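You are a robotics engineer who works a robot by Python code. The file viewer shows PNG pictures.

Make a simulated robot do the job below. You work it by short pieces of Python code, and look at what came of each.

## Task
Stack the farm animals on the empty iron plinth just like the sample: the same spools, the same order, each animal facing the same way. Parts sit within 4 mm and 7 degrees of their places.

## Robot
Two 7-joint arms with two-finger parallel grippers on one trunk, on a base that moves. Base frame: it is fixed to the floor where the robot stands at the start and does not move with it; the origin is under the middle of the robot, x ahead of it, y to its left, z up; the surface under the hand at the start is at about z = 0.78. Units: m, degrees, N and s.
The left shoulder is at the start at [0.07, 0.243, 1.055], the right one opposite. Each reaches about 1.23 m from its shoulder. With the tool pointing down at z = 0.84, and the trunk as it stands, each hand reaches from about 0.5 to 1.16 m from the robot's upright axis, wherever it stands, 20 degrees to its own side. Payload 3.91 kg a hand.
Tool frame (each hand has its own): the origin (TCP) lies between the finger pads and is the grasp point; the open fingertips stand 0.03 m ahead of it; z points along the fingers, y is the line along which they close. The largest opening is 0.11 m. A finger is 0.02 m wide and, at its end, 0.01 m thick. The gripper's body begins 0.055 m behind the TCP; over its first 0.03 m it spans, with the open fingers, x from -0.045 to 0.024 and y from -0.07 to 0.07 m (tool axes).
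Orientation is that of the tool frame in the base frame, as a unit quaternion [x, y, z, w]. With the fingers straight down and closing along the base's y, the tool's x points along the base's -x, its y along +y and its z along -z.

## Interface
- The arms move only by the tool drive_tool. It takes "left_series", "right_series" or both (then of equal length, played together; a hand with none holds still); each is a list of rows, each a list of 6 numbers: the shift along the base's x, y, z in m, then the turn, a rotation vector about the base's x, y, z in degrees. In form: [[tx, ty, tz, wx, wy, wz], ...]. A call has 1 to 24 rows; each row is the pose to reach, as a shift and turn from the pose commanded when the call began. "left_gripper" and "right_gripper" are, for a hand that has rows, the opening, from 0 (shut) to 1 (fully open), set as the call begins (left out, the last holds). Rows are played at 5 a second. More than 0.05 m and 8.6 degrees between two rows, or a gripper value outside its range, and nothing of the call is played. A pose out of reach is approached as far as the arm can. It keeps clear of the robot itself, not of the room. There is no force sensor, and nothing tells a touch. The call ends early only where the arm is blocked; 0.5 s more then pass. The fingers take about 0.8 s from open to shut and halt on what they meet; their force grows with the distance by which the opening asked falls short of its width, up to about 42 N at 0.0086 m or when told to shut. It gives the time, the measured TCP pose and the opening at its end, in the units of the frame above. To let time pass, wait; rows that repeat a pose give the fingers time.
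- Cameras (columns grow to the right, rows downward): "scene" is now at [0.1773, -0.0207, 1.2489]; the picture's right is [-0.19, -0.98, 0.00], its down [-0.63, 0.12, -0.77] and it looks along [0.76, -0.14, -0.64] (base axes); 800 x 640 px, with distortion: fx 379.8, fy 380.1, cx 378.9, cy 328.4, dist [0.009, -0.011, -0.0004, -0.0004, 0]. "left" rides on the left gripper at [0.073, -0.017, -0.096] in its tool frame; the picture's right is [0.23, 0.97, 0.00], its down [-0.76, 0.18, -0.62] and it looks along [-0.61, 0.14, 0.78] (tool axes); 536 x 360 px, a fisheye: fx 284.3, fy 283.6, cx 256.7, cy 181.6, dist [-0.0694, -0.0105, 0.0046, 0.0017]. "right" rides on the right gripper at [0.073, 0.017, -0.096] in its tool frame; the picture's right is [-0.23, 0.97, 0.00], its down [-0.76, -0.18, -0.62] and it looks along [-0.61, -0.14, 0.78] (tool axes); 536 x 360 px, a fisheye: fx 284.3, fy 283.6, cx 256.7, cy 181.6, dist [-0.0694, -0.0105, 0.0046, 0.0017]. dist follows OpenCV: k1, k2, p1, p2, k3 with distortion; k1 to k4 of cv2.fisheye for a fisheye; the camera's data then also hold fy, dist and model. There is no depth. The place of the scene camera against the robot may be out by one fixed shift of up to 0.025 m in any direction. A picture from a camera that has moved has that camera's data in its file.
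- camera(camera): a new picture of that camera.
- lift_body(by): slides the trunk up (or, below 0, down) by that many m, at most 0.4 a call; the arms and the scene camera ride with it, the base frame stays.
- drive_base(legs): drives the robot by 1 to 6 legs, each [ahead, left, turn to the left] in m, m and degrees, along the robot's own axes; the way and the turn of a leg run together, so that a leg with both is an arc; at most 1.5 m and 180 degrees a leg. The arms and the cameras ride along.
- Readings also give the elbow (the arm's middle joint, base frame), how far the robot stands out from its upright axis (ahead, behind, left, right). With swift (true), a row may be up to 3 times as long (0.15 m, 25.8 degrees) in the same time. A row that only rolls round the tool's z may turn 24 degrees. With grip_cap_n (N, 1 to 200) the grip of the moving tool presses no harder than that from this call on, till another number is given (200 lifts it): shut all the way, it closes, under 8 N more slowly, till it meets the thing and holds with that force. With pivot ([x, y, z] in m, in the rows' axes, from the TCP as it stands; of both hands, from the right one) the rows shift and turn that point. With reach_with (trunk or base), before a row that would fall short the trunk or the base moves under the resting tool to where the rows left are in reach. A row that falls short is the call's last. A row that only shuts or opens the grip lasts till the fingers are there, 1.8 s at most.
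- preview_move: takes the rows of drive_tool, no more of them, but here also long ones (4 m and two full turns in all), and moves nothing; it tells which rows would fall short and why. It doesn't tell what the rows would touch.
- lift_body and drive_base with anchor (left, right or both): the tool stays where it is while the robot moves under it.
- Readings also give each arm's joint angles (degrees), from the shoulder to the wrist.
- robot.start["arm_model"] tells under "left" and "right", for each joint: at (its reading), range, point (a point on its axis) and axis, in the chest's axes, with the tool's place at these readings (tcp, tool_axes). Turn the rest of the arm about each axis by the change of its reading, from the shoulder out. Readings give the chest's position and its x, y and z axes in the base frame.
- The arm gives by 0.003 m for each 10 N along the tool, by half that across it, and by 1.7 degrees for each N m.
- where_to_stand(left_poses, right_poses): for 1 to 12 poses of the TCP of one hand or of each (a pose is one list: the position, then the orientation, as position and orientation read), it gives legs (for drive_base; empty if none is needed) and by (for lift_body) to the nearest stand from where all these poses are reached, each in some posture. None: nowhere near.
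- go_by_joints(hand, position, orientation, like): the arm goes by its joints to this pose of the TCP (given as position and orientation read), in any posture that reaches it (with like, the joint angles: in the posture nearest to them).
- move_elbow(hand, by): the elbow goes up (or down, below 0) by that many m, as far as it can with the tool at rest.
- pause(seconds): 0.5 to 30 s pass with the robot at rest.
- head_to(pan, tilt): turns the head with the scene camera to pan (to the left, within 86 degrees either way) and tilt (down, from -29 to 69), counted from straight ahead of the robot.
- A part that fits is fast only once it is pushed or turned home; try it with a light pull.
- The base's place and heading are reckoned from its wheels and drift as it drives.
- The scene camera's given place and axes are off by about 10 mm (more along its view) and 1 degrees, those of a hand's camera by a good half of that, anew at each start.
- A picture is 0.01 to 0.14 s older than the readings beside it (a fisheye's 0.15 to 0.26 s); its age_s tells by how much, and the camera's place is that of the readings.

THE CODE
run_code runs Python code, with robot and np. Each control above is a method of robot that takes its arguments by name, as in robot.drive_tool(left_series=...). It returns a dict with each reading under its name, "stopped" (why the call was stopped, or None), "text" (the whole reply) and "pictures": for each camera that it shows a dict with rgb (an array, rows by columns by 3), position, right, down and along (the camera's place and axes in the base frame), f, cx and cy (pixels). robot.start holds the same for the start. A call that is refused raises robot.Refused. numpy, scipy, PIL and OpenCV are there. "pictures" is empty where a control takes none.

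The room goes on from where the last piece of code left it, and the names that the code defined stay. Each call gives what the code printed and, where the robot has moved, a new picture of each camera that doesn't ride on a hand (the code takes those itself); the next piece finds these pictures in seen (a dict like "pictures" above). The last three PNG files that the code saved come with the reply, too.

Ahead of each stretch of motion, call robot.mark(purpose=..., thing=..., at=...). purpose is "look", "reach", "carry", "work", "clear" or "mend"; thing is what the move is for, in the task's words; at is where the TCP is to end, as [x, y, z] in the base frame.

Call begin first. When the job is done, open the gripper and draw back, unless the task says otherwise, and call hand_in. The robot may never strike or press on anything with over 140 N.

Request:
begin()

```text
The code runs in /workdir/runs/start0.
clock: 0.0
left_position: [0.7509, 0.3936, 1.0703]
left_orientation: [0.0, 1.0, 0.0, -0.001]
left_grip_width: 0.1101
left_joint angles: [85.9, 57.3, -60.8, 101.3, 92.6, -115.3, 44.0]
left_elbow: [0.3869, 0.6802, 1.0496]
right_position: [0.8381, -0.293, 1.0828]
right_orientation: [0.0, 1.0, -0.002, -0.001]
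right_grip_width: 0.1097
right_joint angles: [89.2, 43.6, -63.7, 89.8, -91.2, 115.4, -134.3]
right_elbow: [0.4851, -0.5927, 1.0662]
trunk travel left (down, up): [-0.5, 0.44]
robot x, y, heading: [-0.0, -0.0026, 0.1]
stands out: [0.904, 0.27, 0.776, 0.688]
chest position: [0.0113, 0.0005, 1.0556]
chest axes: [[0.9999, 0.0, -0.01], [0.0, 1.0, -0.0008], [0.01, 0.0008, 0.9999]]
head pan, tilt: [-10.7, 39.1]
at 0 s; pictures: scene
```

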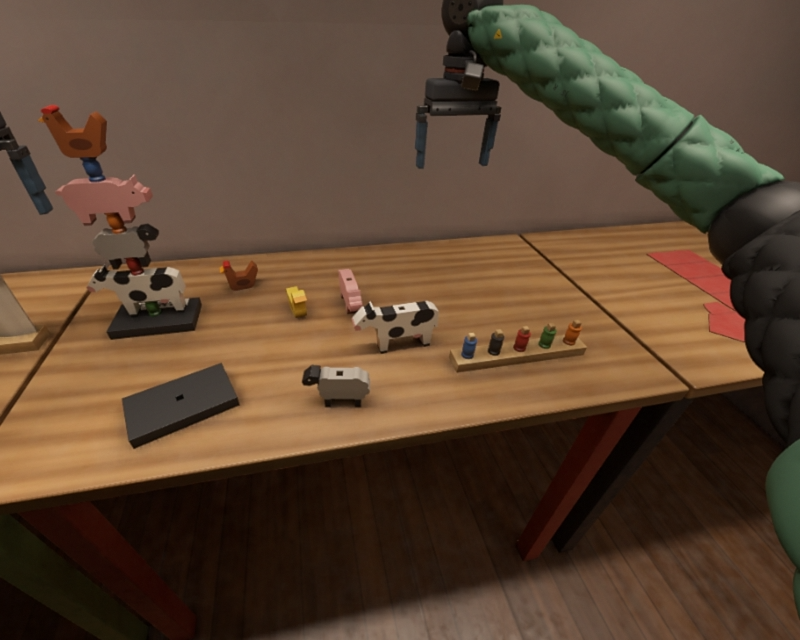

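```python
import numpy as np, cv2, json
from PIL import Image
print(robot.start.keys())
print(robot.start['text'] if 'text' in robot.start else '')
print(robot.start['arm_model'])
p=robot.start['pictures']['scene']
print({k:v for k,v in p.items() if k!='rgb'})
def save(rgb,name,box=None,s=1):
    im=Image.fromarray(rgb)
    if box: im=im.crop(box)
    if s!=1: im=im.resize((int(im.width*s),int(im.height*s)),Image.BICUBIC)
    im.save(name)
S0=p
save(p['rgb'],'a.png',(20,90,280,460),3.5)
L0=robot.camera(camera='left')['pictures']['left']
R0=robot.camera(camera='right')['pictures']['right']
print({k:v for k,v in L0.items() if k!='rgb'})
save(L0['rgb'],'l.png',s=2);save(R0['rgb'],'r.png',s=2)
```

```text
dict_keys(['stopped', 'text', 'clock', 'left_position', 'left_orientation', 'left_grip_width', 'left_joint angles', 'left_elbow', 'right_position', 'right_orientation', 'right_grip_width', 'right_joint angles', 'right_elbow', 'trunk travel left (down, up)', 'robot x, y, heading', 'stands out', 'chest position', 'chest axes', 'head pan, tilt', 'pictures', 'arm_model'])
clock: 0.0
left_position: [0.7509, 0.3936, 1.0703]
left_orientation: [0.0, 1.0, 0.0, -0.001]
left_grip_width: 0.1101
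left_joint angles: [85.9, 57.3, -60.8, 101.3, 92.6, -115.3, 44.0]
left_elbow: [0.3869, 0.6802, 1.0496]
right_position: [0.8381, -0.293, 1.0828]
right_orientation: [0.0, 1.0, -0.002, -0.001]
right_grip_width: 0.1097
right_joint angles: [89.2, 43.6, -63.7, 89.8, -91.2, 115.4, -134.3]
right_elbow: [0.4851, -0.5927, 1.0662]
trunk travel left (down, up): [-0.5, 0.44]
robot x, y, heading: [-0.0, -0.0026, 0.1]
stands out: [0.904, 0.27, 0.776, 0.688]
chest position: [0.0113, 0.0005, 1.0556]
chest axes: [[0.9999, 0.0, -0.01], [0.0, 1.0, -0.0008], [0.01, 0.0008, 0.9999]]
head pan, tilt: [-10.7, 39.1]
{'left': {'at': [85.88, 57.29, -60.79, 101.31, 92.58, -115.32, 43.96], 'range': [[-66.0, 170.0], [-23.0, 147.0], [-147.0, 147.0], [2.0, 144.0], [-164.0, 164.0], [-115.0, 115.0], [-172.0, 172.0]], 'point': [[0.0594, 0.155, 0.0015], [0.0594, 0.2417, 0.0015], [0.1469, 0.3782, -0.0038], [0.3795, 0.6792, 0.0002], [0.5073, 0.6061, 0.0724], [0.7254, 0.3929, 0.2214], [0.7265, 0.393, 0.1664]], 'axis': [[0.0, -1.0, -0.0008], [0.0619, -0.0008, 0.9981], [-0.5394, -0.8414, 0.0328], [0.3558, -0.263, -0.8968], [-0.6426, 0.6279, -0.4391], [-0.6939, -0.72, -0.014], [-0.0189, -0.0013, 0.9998]], 'slides': [False, False, False, False, False, False, False], 'tcp': [0.729, 0.3932, 0.0314], 'tool_axes': [[-0.9998, -0.0001, -0.0189], [-0.0002, 1.0, 0.0013], [0.0189, 0.0013, -0.9998]]}, 'right': {'at': [89.24, 43.55, -63.7, 89.75, -91.17, 115.43, -134.29], 'range': [[-66.0, 170.0], [-23.0, 147.0], [-147.0, 147.0], [2.0, 144.0], [-164.0, 164.0], [-115.0, 115.0], [-172.0, 172.0]], 'point': [[0.0594, -0.1567, 0.0012], [0.0594, -0.2433, 0.0012], [0.177, -0.3551, 0.0007], [0.4743, -0.5918, 0.016], [0.6005, -0.5143, 0.0864], [0.8118, -0.2949, 0.2363], [0.8128, -0.2948, 0.1813]], 'axis': [[0.0, -1.0, -0.0008], [-0.0032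, 0.0008, -1.0], [0.7247, -0.689, -0.0029], [-0.3024, -0.3218, 0.8972], [0.6223, 0.6464, 0.4415], [-0.7157, 0.6983, -0.0135], [0.0191, 0.0003, -0.9998]], 'slides': [False, False, False, False, False, False, False], 'tcp': [0.8154, -0.2948, 0.0463], 'tool_axes': [[-0.9998, 0.0, -0.0191], [0.0, 1.0, 0.0003], [0.0191, 0.0003, -0.9998]]}}
{'position': array([ 0.1773, -0.0207,  1.2489]), 'right': array([-0.186 , -0.9825,  0.0026]), 'down': array([-0.6269,  0.1166, -0.7703]), 'along': array([ 0.7566, -0.1449, -0.6377]), 'f': 379.8, 'cx': 378.9, 'cy': 328.4, 'fy': 380.1, 'dist': array([ 0.009 , -0.011 , -0.0004, -0.0004,  0.    ]), 'model': 'radial', 'age_s': 0.051}
{'position': array([0.6771, 0.3776, 1.1649]), 'right': array([-2.276e-01,  9.738e-01,  8.000e-04]), 'down': array([0.7625, 0.1777, 0.6221]), 'along': array([ 0.6056,  0.1422, -0.783 ]), 'f': 284.3, 'cx': 256.7, 'cy': 181.6, 'fy': 283.6, 'dist': array([-0.0694, -0.0105,  0.0046,  0.0017]), 'model': 'fisheye', 'age_s': 0.242}
at 0 s; pictures: a.png, l.png, r.png
```

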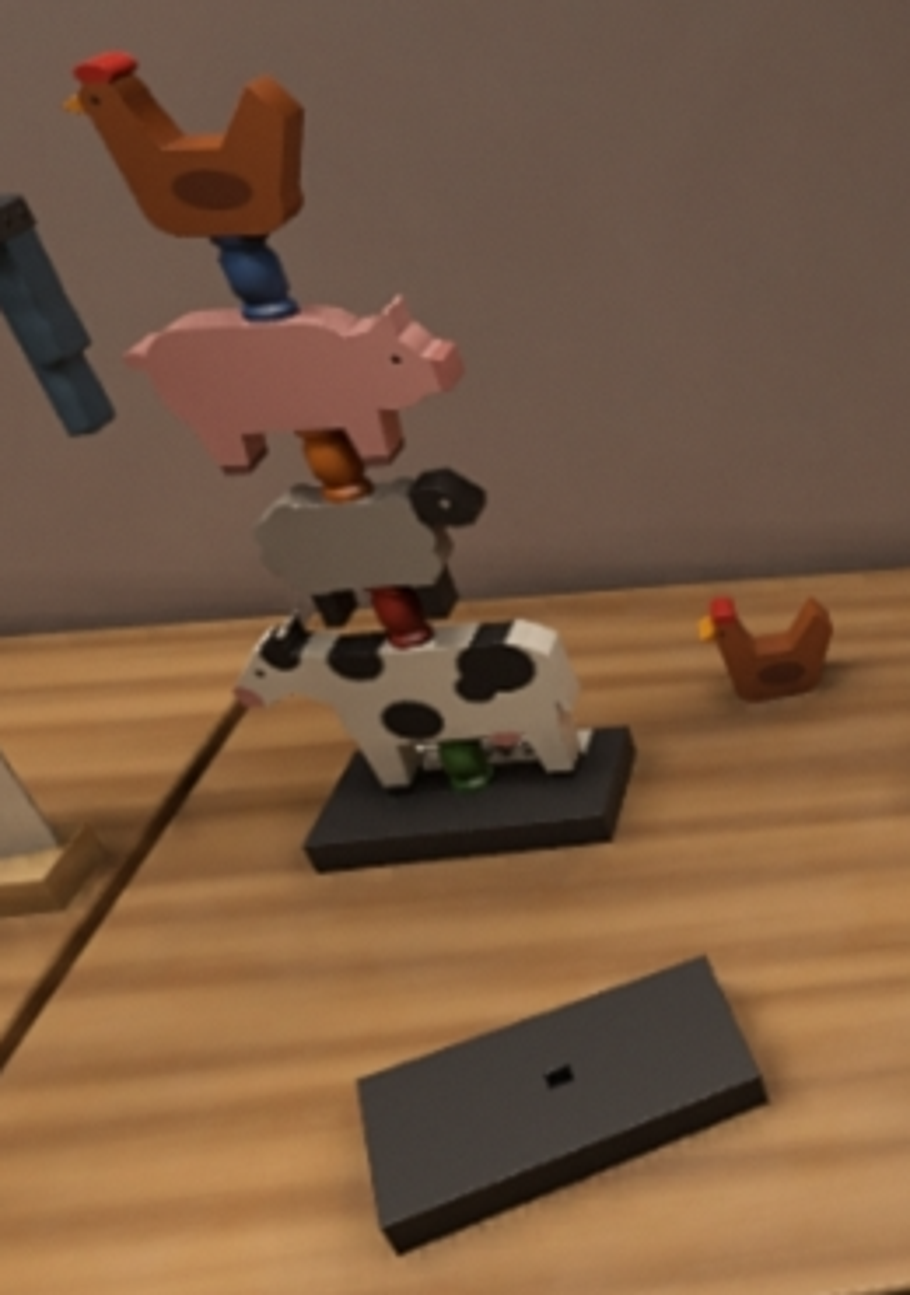

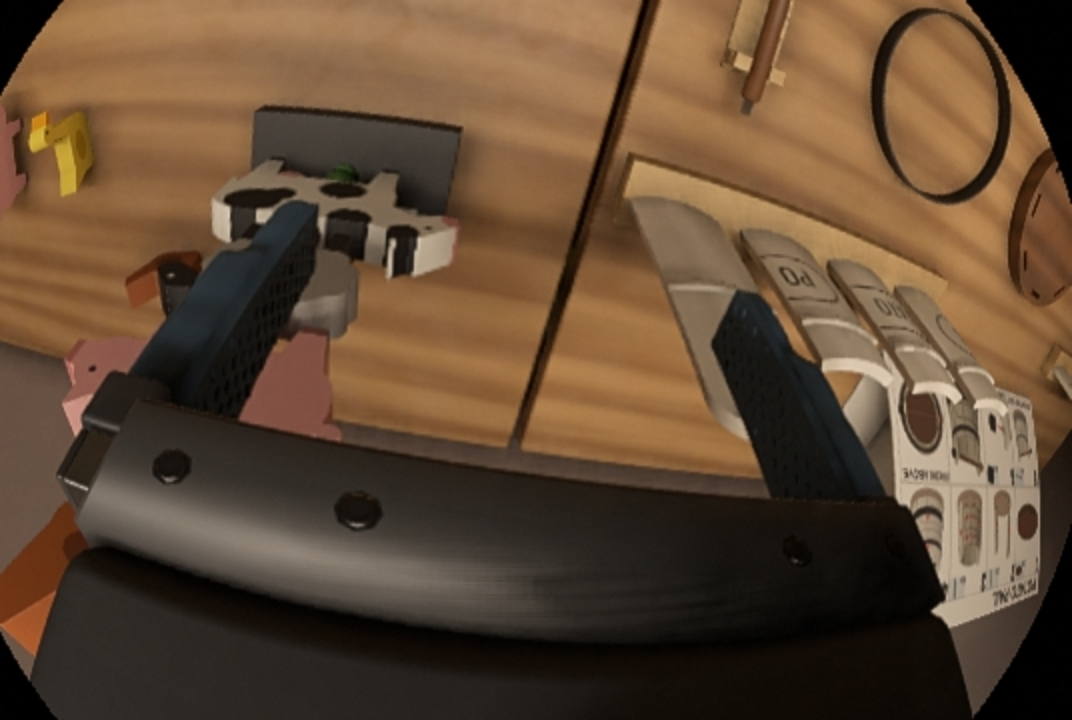

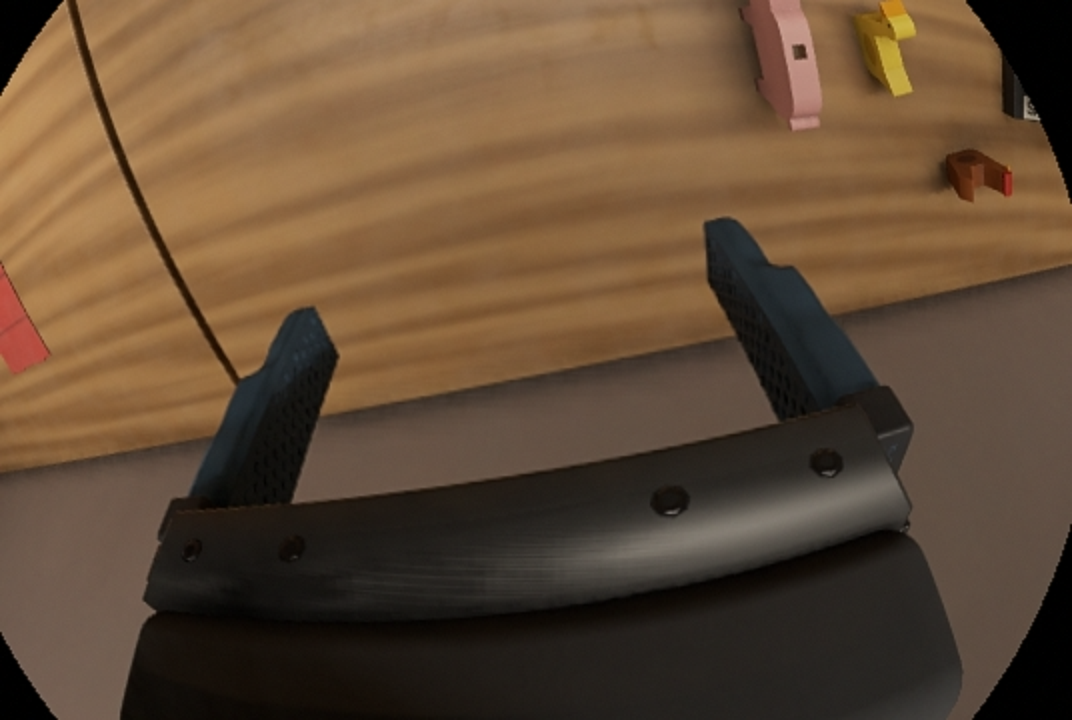

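```python
save(S0['rgb'],'a.png',(430,300,610,390),7)
save(S0['rgb'],'b.png',(205,245,455,420),5)
save(S0['rgb'],'c.png',(70,200,220,350),7)
print({k:v for k,v in R0.items() if k!='rgb'})
```

```text
{'position': array([ 0.7643, -0.2757,  1.1791]), 'right': array([ 0.2283,  0.9735, -0.0017]), 'down': array([ 0.7622, -0.1777,  0.6224]), 'along': array([ 0.6058, -0.1433, -0.7826]), 'f': 284.3, 'cx': 256.7, 'cy': 181.6, 'fy': 283.6, 'dist': array([-0.0694, -0.0105,  0.0046,  0.0017]), 'model': 'fisheye', 'age_s': 0.218}
at 0 s; pictures: a.png, b.png, c.png
```

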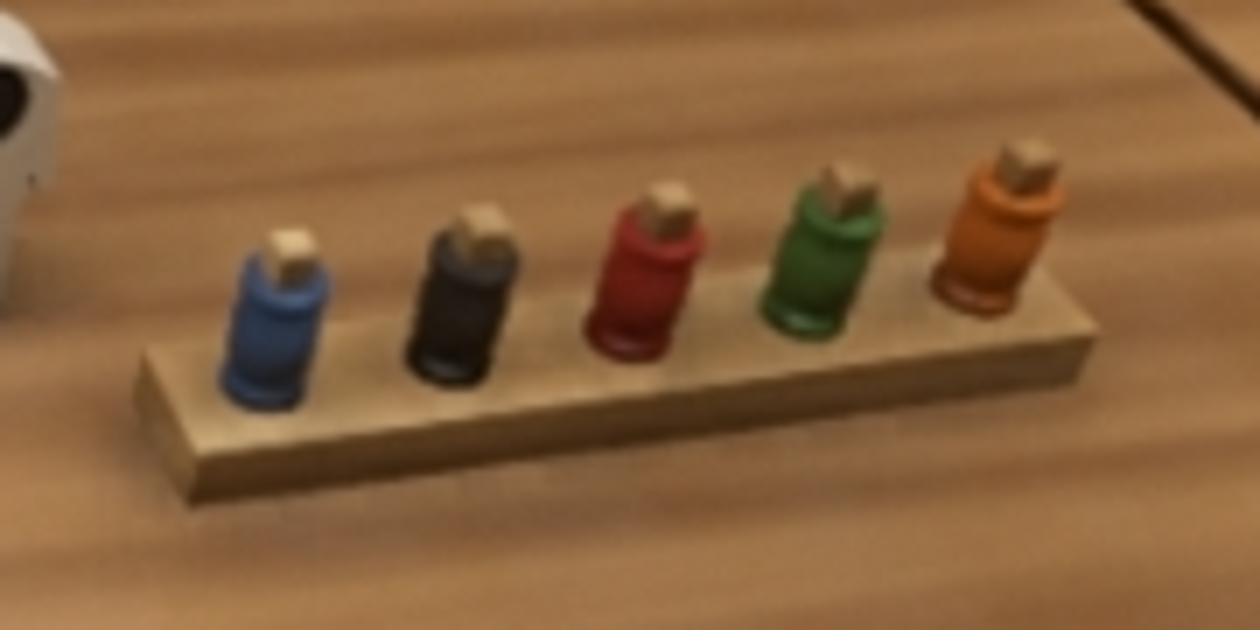

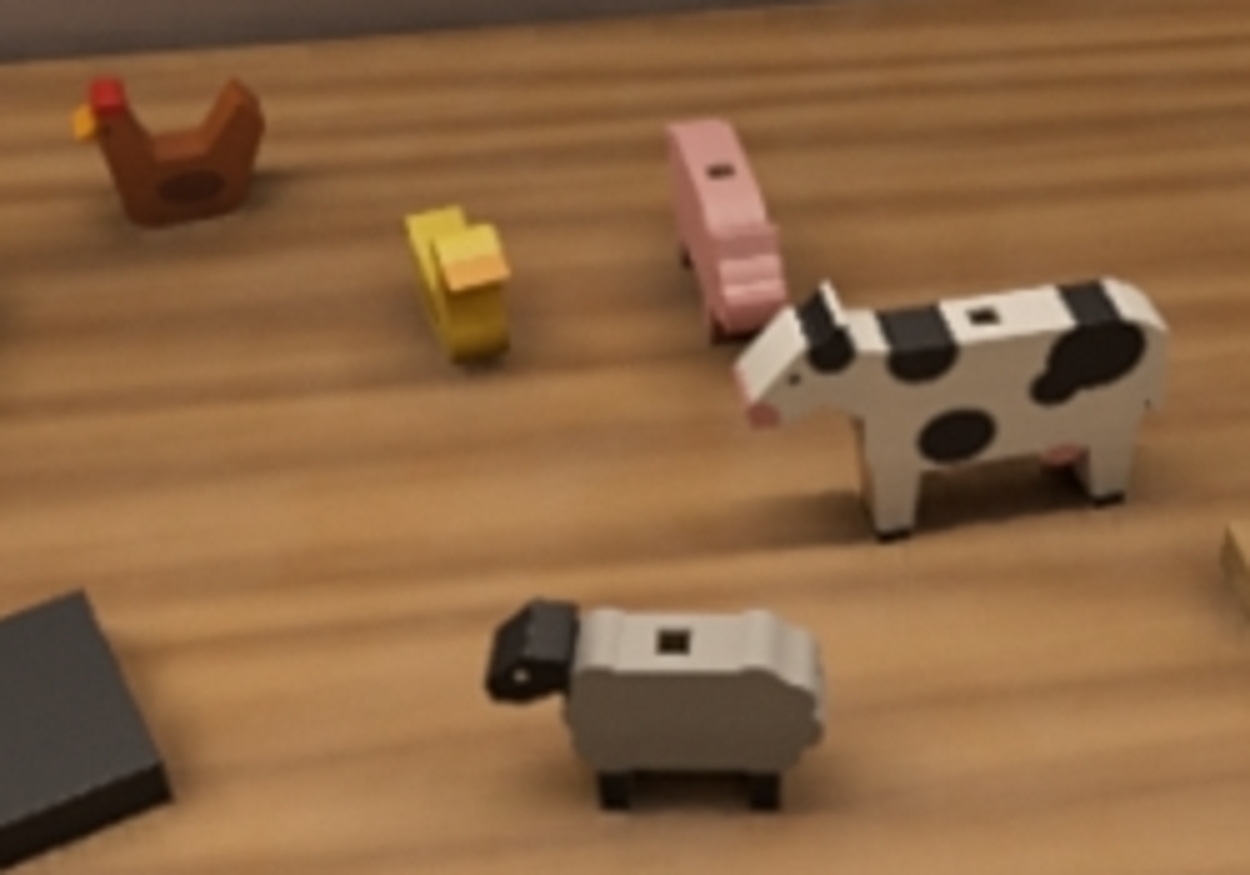

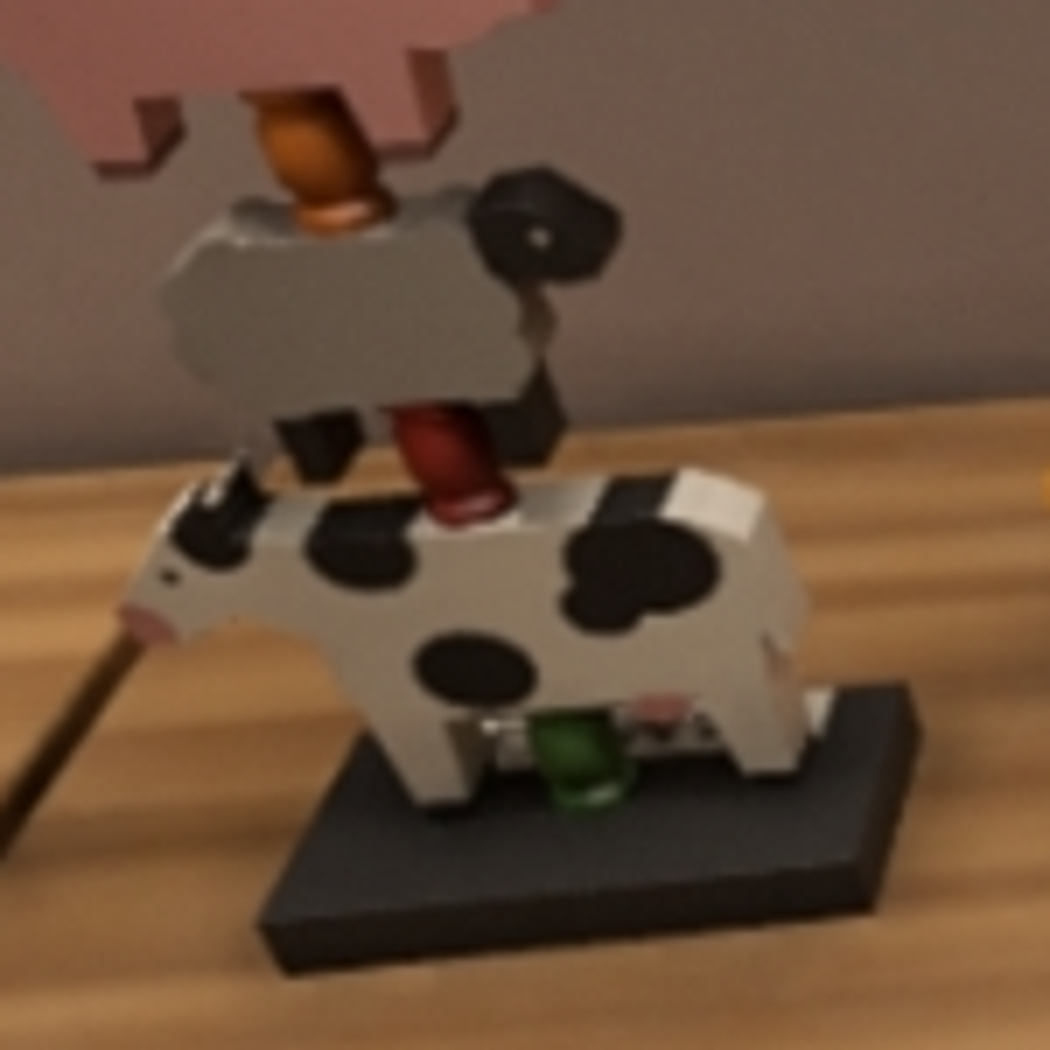

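```python
from scipy.spatial.transform import Rotation as Rot
from scipy.optimize import least_squares
def camR(c):
    R=np.array([c['right'],c['down'],c['along']],float).T
    U,_,V=np.linalg.svd(R); return U@V
def Kof(c): return np.array([[c['f'],0,c['cx']],[0,c['fy'],c['cy']],[0,0,1.]])
def ray_c(c,uv):
    uv=np.array(uv,float).reshape(-1,1,2)
    if c['model']=='fisheye':
        n=cv2.fisheye.undistortPoints(uv,Kof(c),np.array(c['dist'],float)).reshape(-1,2)
    else:
        n=cv2.undistortPoints(uv,Kof(c),np.array(c['dist'],float)).reshape(-1,2)
    d=np.c_[n,np.ones(len(n))]; return d/np.linalg.norm(d,axis=1)[:,None]
def rays(c,uv): return ray_c(c,uv)@camR(c).T
def onz(c,uv,z):
    d=rays(c,uv); o=np.array(c['position']); t=(z-o[2])/d[:,2]
    return o+d*t[:,None]
def proj_c(c,Q):
    Q=np.atleast_2d(Q)
    if c['model']=='fisheye':
        r=np.hypot(Q[:,0],Q[:,1]); th=np.arctan2(r,Q[:,2]); k=c['dist']
        td=th*(1+k[0]*th**2+k[1]*th**4+k[2]*th**6+k[3]*th**8)
        s=td/np.maximum(r,1e-12)
        return np.c_[c['f']*Q[:,0]*s+c['cx'],c['fy']*Q[:,1]*s+c['cy']]
    x=Q[:,0]/Q[:,2];y=Q[:,1]/Q[:,2];k1,k2,p1,p2,k3=c['dist'];r2=x*x+y*y
    f=1+k1*r2+k2*r2**2+k3*r2**3
    xd=x*f+2*p1*x*y+p2*(r2+2*x*x);yd=y*f+p1*(r2+2*y*y)+2*p2*x*y
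    return np.c_[c['f']*xd+c['cx'],c['fy']*yd+c['cy']]
def proj(c,P): return proj_c(c,(np.atleast_2d(P)-np.array(c['position']))@camR(c))
def tri(obs):
    A=np.zeros((3,3));b=np.zeros(3)
    for c,uv in obs:
        d=rays(c,uv)[0];M=np.eye(3)-np.outer(d,d);A+=M;b+=M@np.array(c['position'])
    P=np.linalg.solve(A,b)
    return P,[np.round(proj(c,P)[0]-np.array(uv),1) for c,uv in obs]
np.set_printoptions(precision=4,suppress=True,linewidth=160)
def z2(x,y,box,s): return (box[0]+(x+.5)/s-.5,box[1]+(y+.5)/s-.5)
b=(20,90);s=3.5
print('plinth top',onz(S0,[z2(x,y,b,s) for x,y in [(358,1081),(706,957),(760,1075),(382,1225),(558,1076)]],0.795))
print('plinth bot',onz(S0,[z2(x,y,b,s) for x,y in [(768,1102),(399,1253)]],0.78))
print('sample top',onz(S0,[z2(x,y,b,s) for x,y in [(305,848),(610,819),(629,728),(468,778)]],0.795))
b=(430,300);s=7
print('rack top',onz(S0,[z2(x,y,b,s) for x,y in [(145,350),(197,456),(1098,332)]],0.795))
print('rack bot',onz(S0,[z2(x,y,b,s) for x,y in [(190,504),(1077,381)]],0.78))
print('spools',onz(S0,[z2(x,y,b,s) for x,y in [(264,385),(449,360),(628,336),(803,314),(975,290)]],0.795))
b=(205,245);s=5
print('cow feet',onz(S0,[z2(x,y,b,s) for x,y in [(878,543),(1124,502)]],0.78))
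print('sheep feet',onz(S0,[z2(x,y,b,s) for x,y in [(600,810),(780,810)]],0.78))
print('hen',onz(S0,[z2(x,y,b,s) for x,y in [(140,228),(235,212)]],0.78))
print('duck',onz(S0,[z2(x,y,b,s) for x,y in [(455,365),(505,355)]],0.78))
print('pig',onz(S0,[z2(x,y,b,s) for x,y in [(712,343),(685,268)]],0.78))
print('pig hole',tri([(S0,z2(720,171,b,s)),(R0,(799/2,51/2))]))
print('hen comb',tri([(S0,z2(107,85,b,s)),(R0,(1009/2,182/2))]))
for z in (0.83,0.85,0.87):print(z,onz(S0,[z2(x,y,b,s) for x,y in [(983,316),(673,641),(720,171)]],z))
```

```text
plinth top [[0.6226 0.2929 0.795 ]
 [0.6744 0.1538 0.795 ]
 [0.594  0.1213 0.795 ]
 [0.5425 0.26   0.795 ]
 [0.6097 0.208  0.795 ]]
plinth bot [[0.5911 0.121  0.78  ]
 [0.5393 0.2586 0.78  ]]
sample top [[0.7973 0.3711 0.795 ]
 [0.7937 0.2181 0.795 ]
 [0.8816 0.2226 0.795 ]
 [0.8467 0.3029 0.795 ]]
rack top [[ 0.6356 -0.2363  0.795 ]
 [ 0.5976 -0.2363  0.795 ]
 [ 0.5978 -0.4756  0.795 ]]
rack bot [[ 0.5961 -0.2361  0.78  ]
 [ 0.5958 -0.4742  0.78  ]]
spools [[ 0.6181 -0.2611  0.795 ]
 [ 0.6182 -0.3099  0.795 ]
 [ 0.6182 -0.358   0.795 ]
 [ 0.6177 -0.4057  0.795 ]
 [ 0.6181 -0.4541  0.795 ]]
cow feet [[ 0.6647 -0.1166  0.78  ]
 [ 0.6696 -0.2097  0.78  ]]
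sheep feet [[ 0.5624 -0.0092  0.78  ]
 [ 0.5522 -0.064   0.78  ]]
hen [[0.9214 0.1641 0.78  ]
 [0.927  0.1241 0.78  ]]
duck [[0.7974 0.0304 0.78  ]
 [0.8004 0.0105 0.78  ]]
pig [[ 0.7931 -0.0725  0.78  ]
 [ 0.8477 -0.0676  0.78  ]]
pig hole (array([ 0.824 , -0.09  ,  0.8353]), [array([3.8, 2.3]), array([5.9, 2.8])])
hen comb (array([0.9319, 0.1594, 0.8371]), [array([2.9, 3.2]), array([3.1, 2.7])])
0.83 [[ 0.7255 -0.1676  0.83  ]
 [ 0.5817 -0.0372  0.83  ]
 [ 0.8423 -0.0844  0.83  ]]
0.85 [[ 0.6993 -0.1606  0.85  ]
 [ 0.5624 -0.0364  0.85  ]
 [ 0.8106 -0.0814  0.85  ]]
0.87 [[ 0.6731 -0.1536  0.87  ]
 [ 0.5431 -0.0356  0.87  ]
 [ 0.7788 -0.0784  0.87  ]]
at 0 s; pictures: none, as the robot has not moved
```

```python
from PIL import ImageDraw
def rectify(c,O,U,V,ur,vr,res=0.00025,grid=0.01,name=None,gain=1.0):
    O,U,V=map(lambda a:np.array(a,float),(O,U,V))
    us=np.arange(ur[0],ur[1],res);vs=np.arange(vr[1],vr[0],-res)
    uu,vv=np.meshgrid(us,vs)
    P=O+uu.reshape(-1,1)*U+vv.reshape(-1,1)*V
    q=proj(c,P).astype(np.float32)
    im=cv2.remap(c['rgb'],q[:,0].reshape(uu.shape),q[:,1].reshape(uu.shape),cv2.INTER_CUBIC)
    if gain!=1: im=(255*np.clip(im/255.,0,1)**(1/gain)).astype(np.uint8)
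    I=Image.fromarray(im)
    if grid:
        d=ImageDraw.Draw(I,'RGBA')
        for u in np.arange(np.ceil(ur[0]/grid)*grid,ur[1],grid):
            x=(u-ur[0])/res; d.line([(x,0),(x,I.height)],fill=(0,255,255,110 if abs(u)<1e-6 else 45)); d.text((x+2,2),'%d'%round(u*1000),fill=(255,255,0,255))
        for v in np.arange(np.ceil(vr[0]/grid)*grid,vr[1],grid):
            y=(vr[1]-v)/res; d.line([(0,y),(I.width,y)],fill=(0,255,255,110 if abs(v)<1e-6 else 45)); d.text((2,y+2),'%d'%round(v*1000),fill=(255,255,0,255))
    if name: I.save(name)
    return I
a=np.radians(-1.35)
U=np.array([np.sin(a),-np.cos(a),0]);N=np.array([np.cos(a),np.sin(a),0])
C=np.array([0.840,0.2965,0.78])
rectify(S0,C,U,[0,0,1],(-0.1,0.1),(0,0.36),res=0.0003,name='a.png',gain=1.4)
rectify(S0,C-0.012*N,U,[0,0,1],(-0.1,0.1),(0,0.36),res=0.0003,name='b.png',gain=1.4)
rectify(S0,[0.72,0,0.795],[0,-1,0],[1,0,0],(-0.42,0.52),(-0.25,0.28),res=0.0007,grid=0.05,name='c.png')
```

```text
at 0 s; pictures: a.png, b.png, c.png
```

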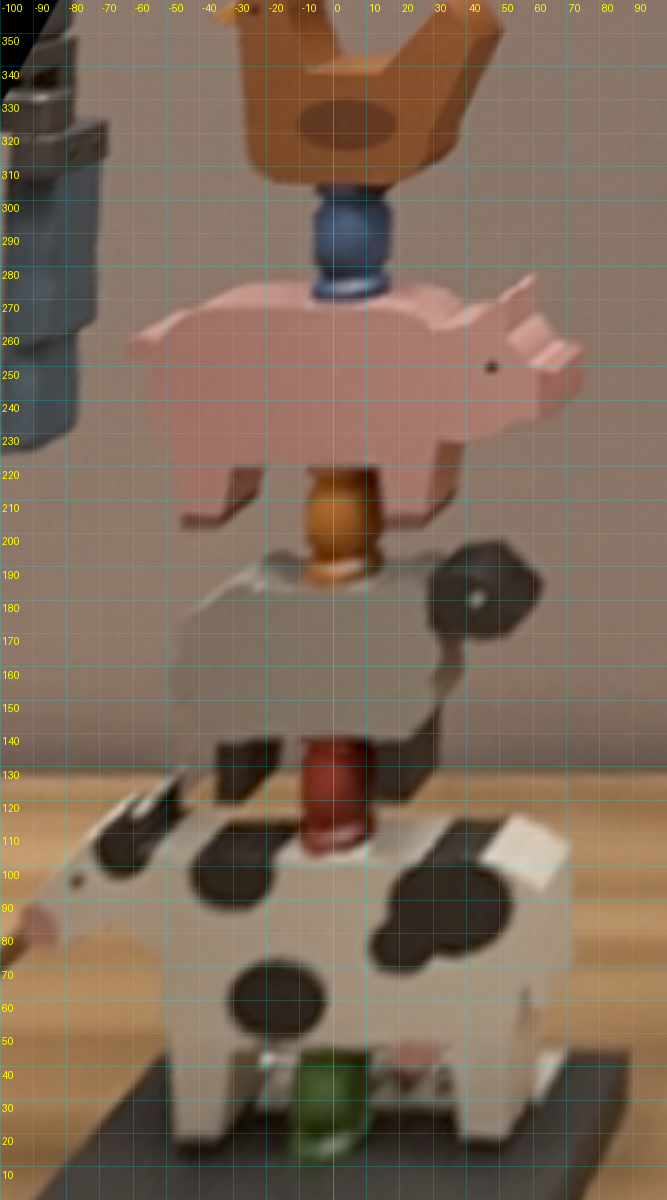

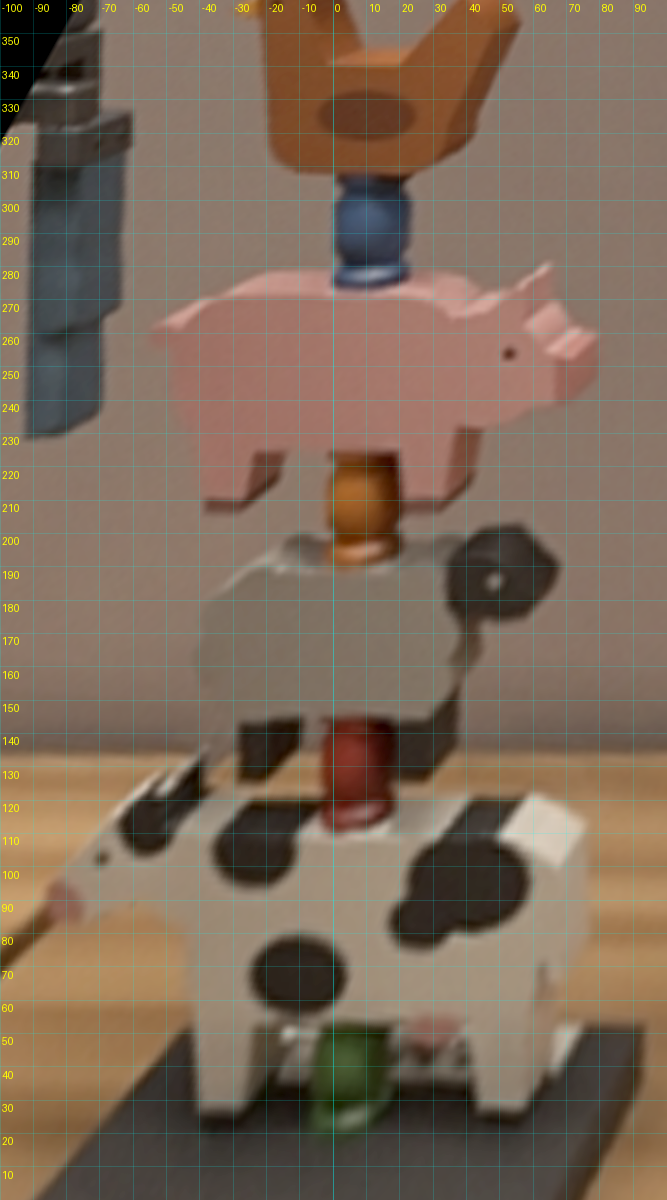

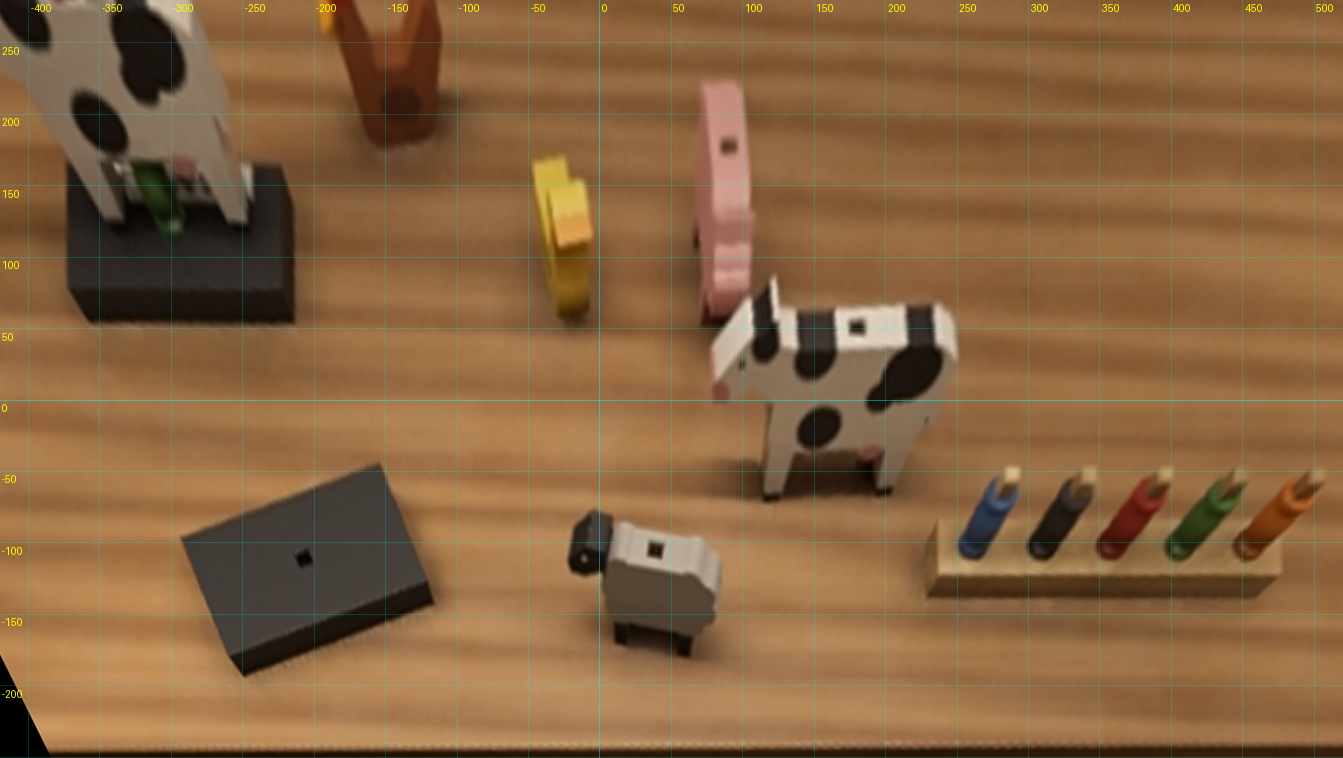

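```python
R_DOWN=Rot.from_quat([0,1,0,0])
def Ryaw(psi): return Rot.from_euler('z',psi,degrees=True)*R_DOWN
def yaw_of(q):
    M=(Rot.from_quat(q)*R_DOWN.inv()); return M.as_euler('zyx',degrees=True)
cmd={'p':np.array(robot.start['right_position'],float),'psi':0.0,'tilt':np.zeros(2)}
last=robot.start
def curve(wps,r=0.04):
    # wps: list of (x,y,z,psi); rounded polyline, dense
    W=np.array(wps,float);out=[W[0]]
    for i in range(1,len(W)-1):
        a,b,c=W[i-1],W[i],W[i+1]
        la=np.linalg.norm((b-a)[:3]);lc=np.linalg.norm((c-b)[:3])
        p0=b+(a-b)*min(0.5,r/max(la,1e-6));p1=b+(c-b)*min(0.5,r/max(lc,1e-6))
        s=out[-1]
        out+=[s+(p0-s)*t for t in np.linspace(0,1,30)[1:]]
        out+=[(1-t)**2*p0+2*t*(1-t)*b+t*t*p1 for t in np.linspace(0,1,30)[1:]]
    s=out[-1];out+=[s+(W[-1]-s)*t for t in np.linspace(0,1,30)[1:]]
    return np.array(out)
def plan(wps,step=0.042,dang=8.0,r=0.04,n=None):
    W=[list(cmd['p'])+[cmd['psi']]]+[list(w) for w in wps]
    D=curve(W,r);d=np.diff(D,axis=0)
    cost=np.maximum(np.linalg.norm(d[:,:3],axis=1)/step,np.abs(d[:,3])/dang)+1e-9
    s=np.r_[0,np.cumsum(cost)];T=s[-1]
    if n is None: n=int(np.ceil(T+1.3)) if T>1 else (2 if T>0.3 else 1)
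    w=np.ones(n)
    if n>=3: w[0]=0.5;w[-1]=0.35
    if n>=8: w[-2]=0.75
    while T/w.sum()>1.04: w=np.insert(w,len(w)//2,1.0)
    t=np.cumsum(w)/w.sum()*T
    return np.array([np.interp(t,s,D[:,k]) for k in range(4)]).T
def rows_of(P):
    return [[float(v) for v in list(p[:3]-cmd['p'])+[0,0,p[3]-cmd['psi']]] for p in P]
def report(r):
    e=np.array(r['right_position'])-cmd['p']
    print('t',r['clock'],'pos',r['right_position'],'err mm',np.round(e*1000,1),'ypr',np.round(yaw_of(r['right_orientation']),2),'cmdpsi',round(cmd['psi'],2),'w',r['right_grip_width'],'stopped',r['stopped'])
    print('   q',r['right_joint angles'],'elbow',r['right_elbow'],'chest',r['chest position'])
def move(wps,grip=None,cap=None,**kw):
    global last
    P=plan(wps,**kw)
    for i in range(0,len(P),24):
        Q=P[i:i+24];a={}
        if grip is not None:a['right_gripper']=float(grip)
        if cap is not None:a['grip_cap_n']=cap
        r=robot.drive_tool(right_series=rows_of(Q),**a)
        cmd['p']=Q[-1,:3].copy();cmd['psi']=float(Q[-1,3]);last=r
        if r['stopped']: print(r['text']);break
    report(r);return r
def prev(wps):
    rows=rows_of(np.array(wps,float))
    r=robot.preview_move(right_series=rows);print(r['text']);return r
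r=prev([(0.66,-0.30,1.0,-60),(0.618,-0.406,0.93,-90),(0.618,-0.406,0.83,-90),(0.618,-0.406,0.95,-90),(0.61,0.21,0.95,-69.6),(0.61,0.21,0.83,-69.6),(0.61,0.21,1.0,-69.6),(0.61,0.21,1.05,-69.6),(0.61,0.21,1.1,-69.6),(0.61,0.21,1.16,-69.6)])
print(r.keys())
r=prev([(0.57,-0.04,0.95,0),(0.57,-0.04,0.85,40),(0.57,-0.04,0.85,60),(0.57,-0.04,0.83,80)])
r=prev([(0.57,-0.04,0.85,-100),(0.61,0.21,0.98,-180),(0.61,0.21,0.98,-230),(0.61,0.21,0.98,-250)])
r=prev([(0.82,-0.08,0.95,-90),(0.82,-0.08,0.83,-175),(0.935,0.145,0.95,-82),(0.935,0.145,0.81,-82)])
```

```text
every row is in reach
dict_keys(['stopped', 'text', 'every row is in reach', 'pictures'])
every row is in reach
every row is in reach
every row is in reach
at 0 s; pictures: scene
```

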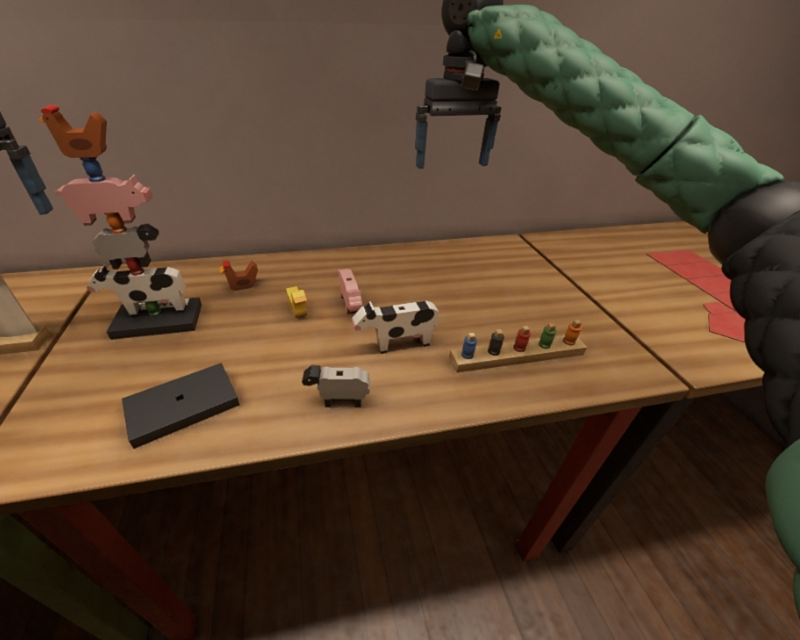

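```python
V={}
def snap(name,cam='right',n=4):
    ims=[]
    for i in range(n):
        r=robot.camera(camera=cam);c=r['pictures'][cam];ims.append(c['rgb'].astype(np.float32))
    c=dict(c);c['f32']=np.mean(ims[1:] if n>2 else ims,axis=0);c['rgb']=np.clip(c['f32']+.5,0,255).astype(np.uint8)
    src=r if 'right_position' in r else last
    c['tp']=np.array(src['right_position'],float);c['tq']=np.array(src['right_orientation'],float);c['w']=src['right_grip_width']
    c['cmd']=np.r_[cmd['p'],cmd['psi']];c['r']={k:v for k,v in src.items() if k!='pictures'}
    c['pos0']=np.array(c['position']);c['R0']=camR(c)
    c['noise']=float(np.std(ims[-1]-ims[-2])) if n>1 else 0
    V[name]=c;return c
c=snap('start');print(c['noise'],c['tp'],c['tq'],c['position'])
snap('S0','scene',6);snap('L0','left')
robot.mark(purpose='reach',thing='green spool',at=[0.618,-0.406,0.832])
move([(0.65,-0.315,0.965,-75)],grip=0.45)
c=snap('A');print(c['tp'],c['tq'],c['position']);save(c['rgb'],'a.png',s=2.4)
```

```text
4.154458045959473 [ 0.8381 -0.293   1.0828] [ 0.     1.    -0.002 -0.001] [ 0.7643 -0.2757  1.1791]
t 3.4 pos [0.6484, -0.3171, 0.9656] err mm [-1.6 -2.1  0.6] ypr [-74.73  -0.09  -0.07] cmdpsi -75.0 w 0.0498 stopped None
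   q [93.6, 63.8, -81.9, 120.5, -83.3, 98.6, -48.0] elbow [0.339, -0.7106, 1.0821] chest [0.0096, 0.0014, 1.0589]
[ 0.6484 -0.3171  0.9656] [0.607 0.795 0.    0.001] [ 0.6447 -0.2431  1.062 ]
at 3 s; pictures: scene, a.png
```

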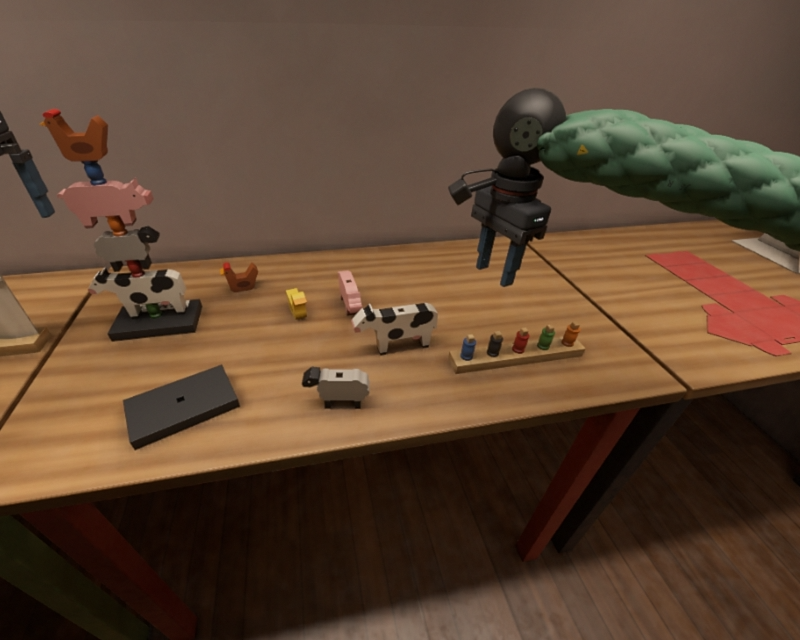

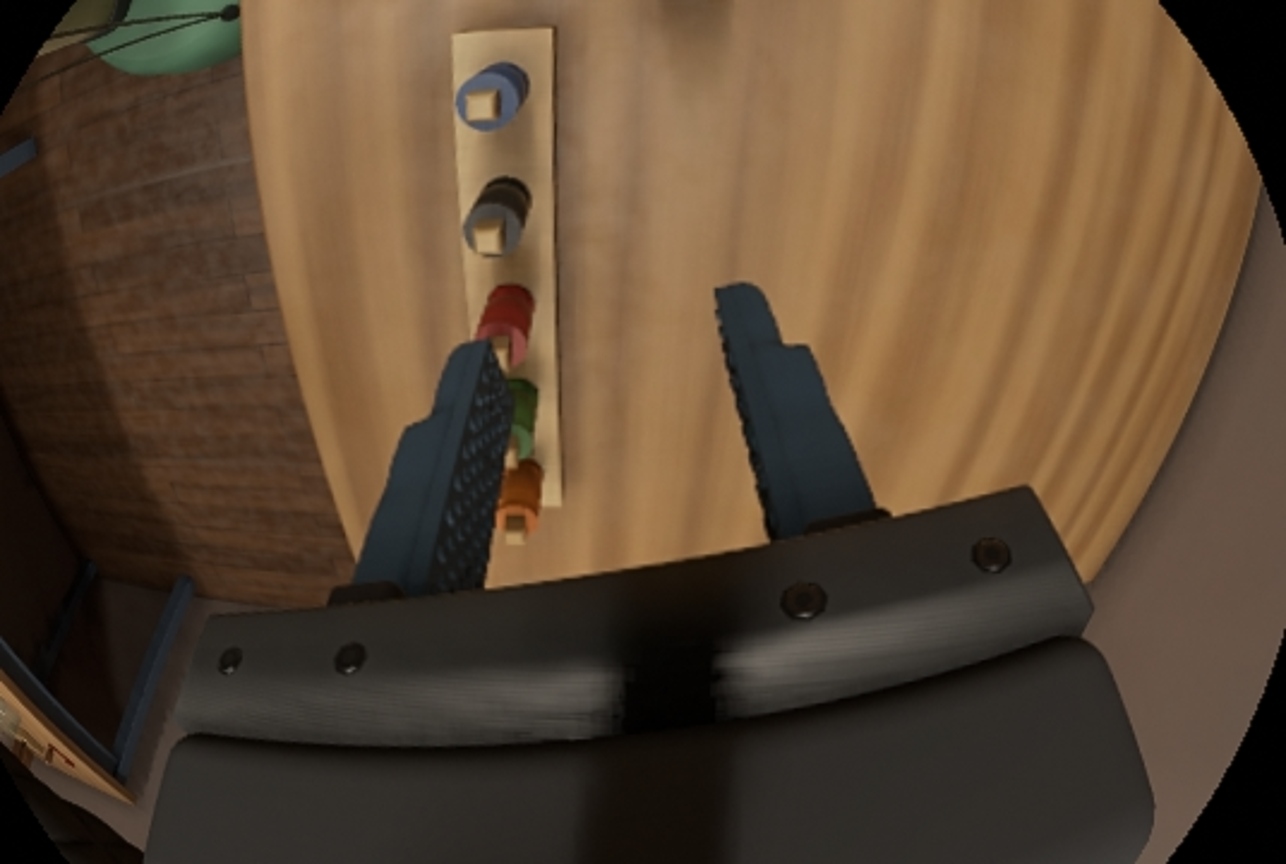

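```python
r=robot.camera(camera='right');print(r['text']);print(r.keys())
def mount(c):
    Rt=Rot.from_quat(c['tq']).as_matrix()
    return Rt.T@(c['pos0']-c['tp']),Rt.T@c['R0']
for k in ('start','A'): print(mount(V[k]))
c=V['A']
print(onz(c,[(483/2.4,104/2.4),(488/2.4,236/2.4),(514/2.4,520/2.4)],0.842))
print(onz(c,[(452/2.4,34/2.4),(552/2.4,27/2.4),(560/2.4,505/2.4)],0.796))
def overlay(c,segs,name,box=None,s=3,pts=None,gain=1.0):
    rgb=c['rgb']
    if gain!=1: rgb=(255*(rgb/255.)**(1/gain)).astype(np.uint8)
    im=Image.fromarray(rgb)
    if box is None: box=(0,0,im.width,im.height)
    im=im.crop(box).resize((int((box[2]-box[0])*s),int((box[3]-box[1])*s)),Image.BICUBIC)
    d=ImageDraw.Draw(im,'RGBA')
    for sg in segs:
        sg=np.array(sg,float)
        P=np.vstack([np.linspace(sg[i],sg[i+1],6) for i in range(len(sg)-1)])
        q=(proj(c,P)+.5-np.array(box[:2]))*s-.5
        d.line([tuple(x) for x in q],fill=(0,255,255,170),width=1)
    if pts is not None:
        for q in (proj(c,pts)+.5-np.array(box[:2]))*s-.5:
            d.ellipse([q[0]-2,q[1]-2,q[0]+2,q[1]+2],fill=(255,0,255,255))
    if name: im.save(name)
    return im
def tool2base(c,P): return c['tp']+np.atleast_2d(P)@Rot.from_quat(c['tq']).as_matrix().T
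def fingers(c):
    w=c['w']/2;sg=[]
    for s in(1,-1):
        sg.append(tool2base(c,[(.01,s*w,-.03),(.01,s*w,.03),(-.01,s*w,.03),(-.01,s*w,-.03)]))
        sg.append(tool2base(c,[(.01,s*w,.03),(.01,s*(w+.01),.03),(.01,s*(w+.01),.0)]))
    return sg
overlay(c,fingers(c),'a.png',(130,90,390,270),5,gain=1.6)
overlay(V['start'],fingers(V['start']),'b.png',(70,90,470,270),3.3,gain=1.6)
save(c['rgb'],'c.png',(170,0,260,120),9)
```

```text
taken
dict_keys(['stopped', 'text', 'taken', 'pictures'])
(array([ 0.074 ,  0.0169, -0.0962]), array([[-0.2283, -0.761 , -0.6073],
       [ 0.9736, -0.1802, -0.1402],
       [-0.0027, -0.6233,  0.782 ]]))
(array([ 0.0722,  0.016 , -0.0965]), array([[-0.2285, -0.7614, -0.6067],
       [ 0.9736, -0.1777, -0.1436],
       [ 0.0016, -0.6234,  0.7819]]))
[[ 0.6029 -0.2824  0.842 ]
 [ 0.6032 -0.3312  0.842 ]
 [ 0.6053 -0.4709  0.842 ]]
[[ 0.5821 -0.2594  0.796 ]
 [ 0.621  -0.2584  0.796 ]
 [ 0.6234 -0.5053  0.796 ]]
at 3 s; pictures: a.png, b.png, c.png
```

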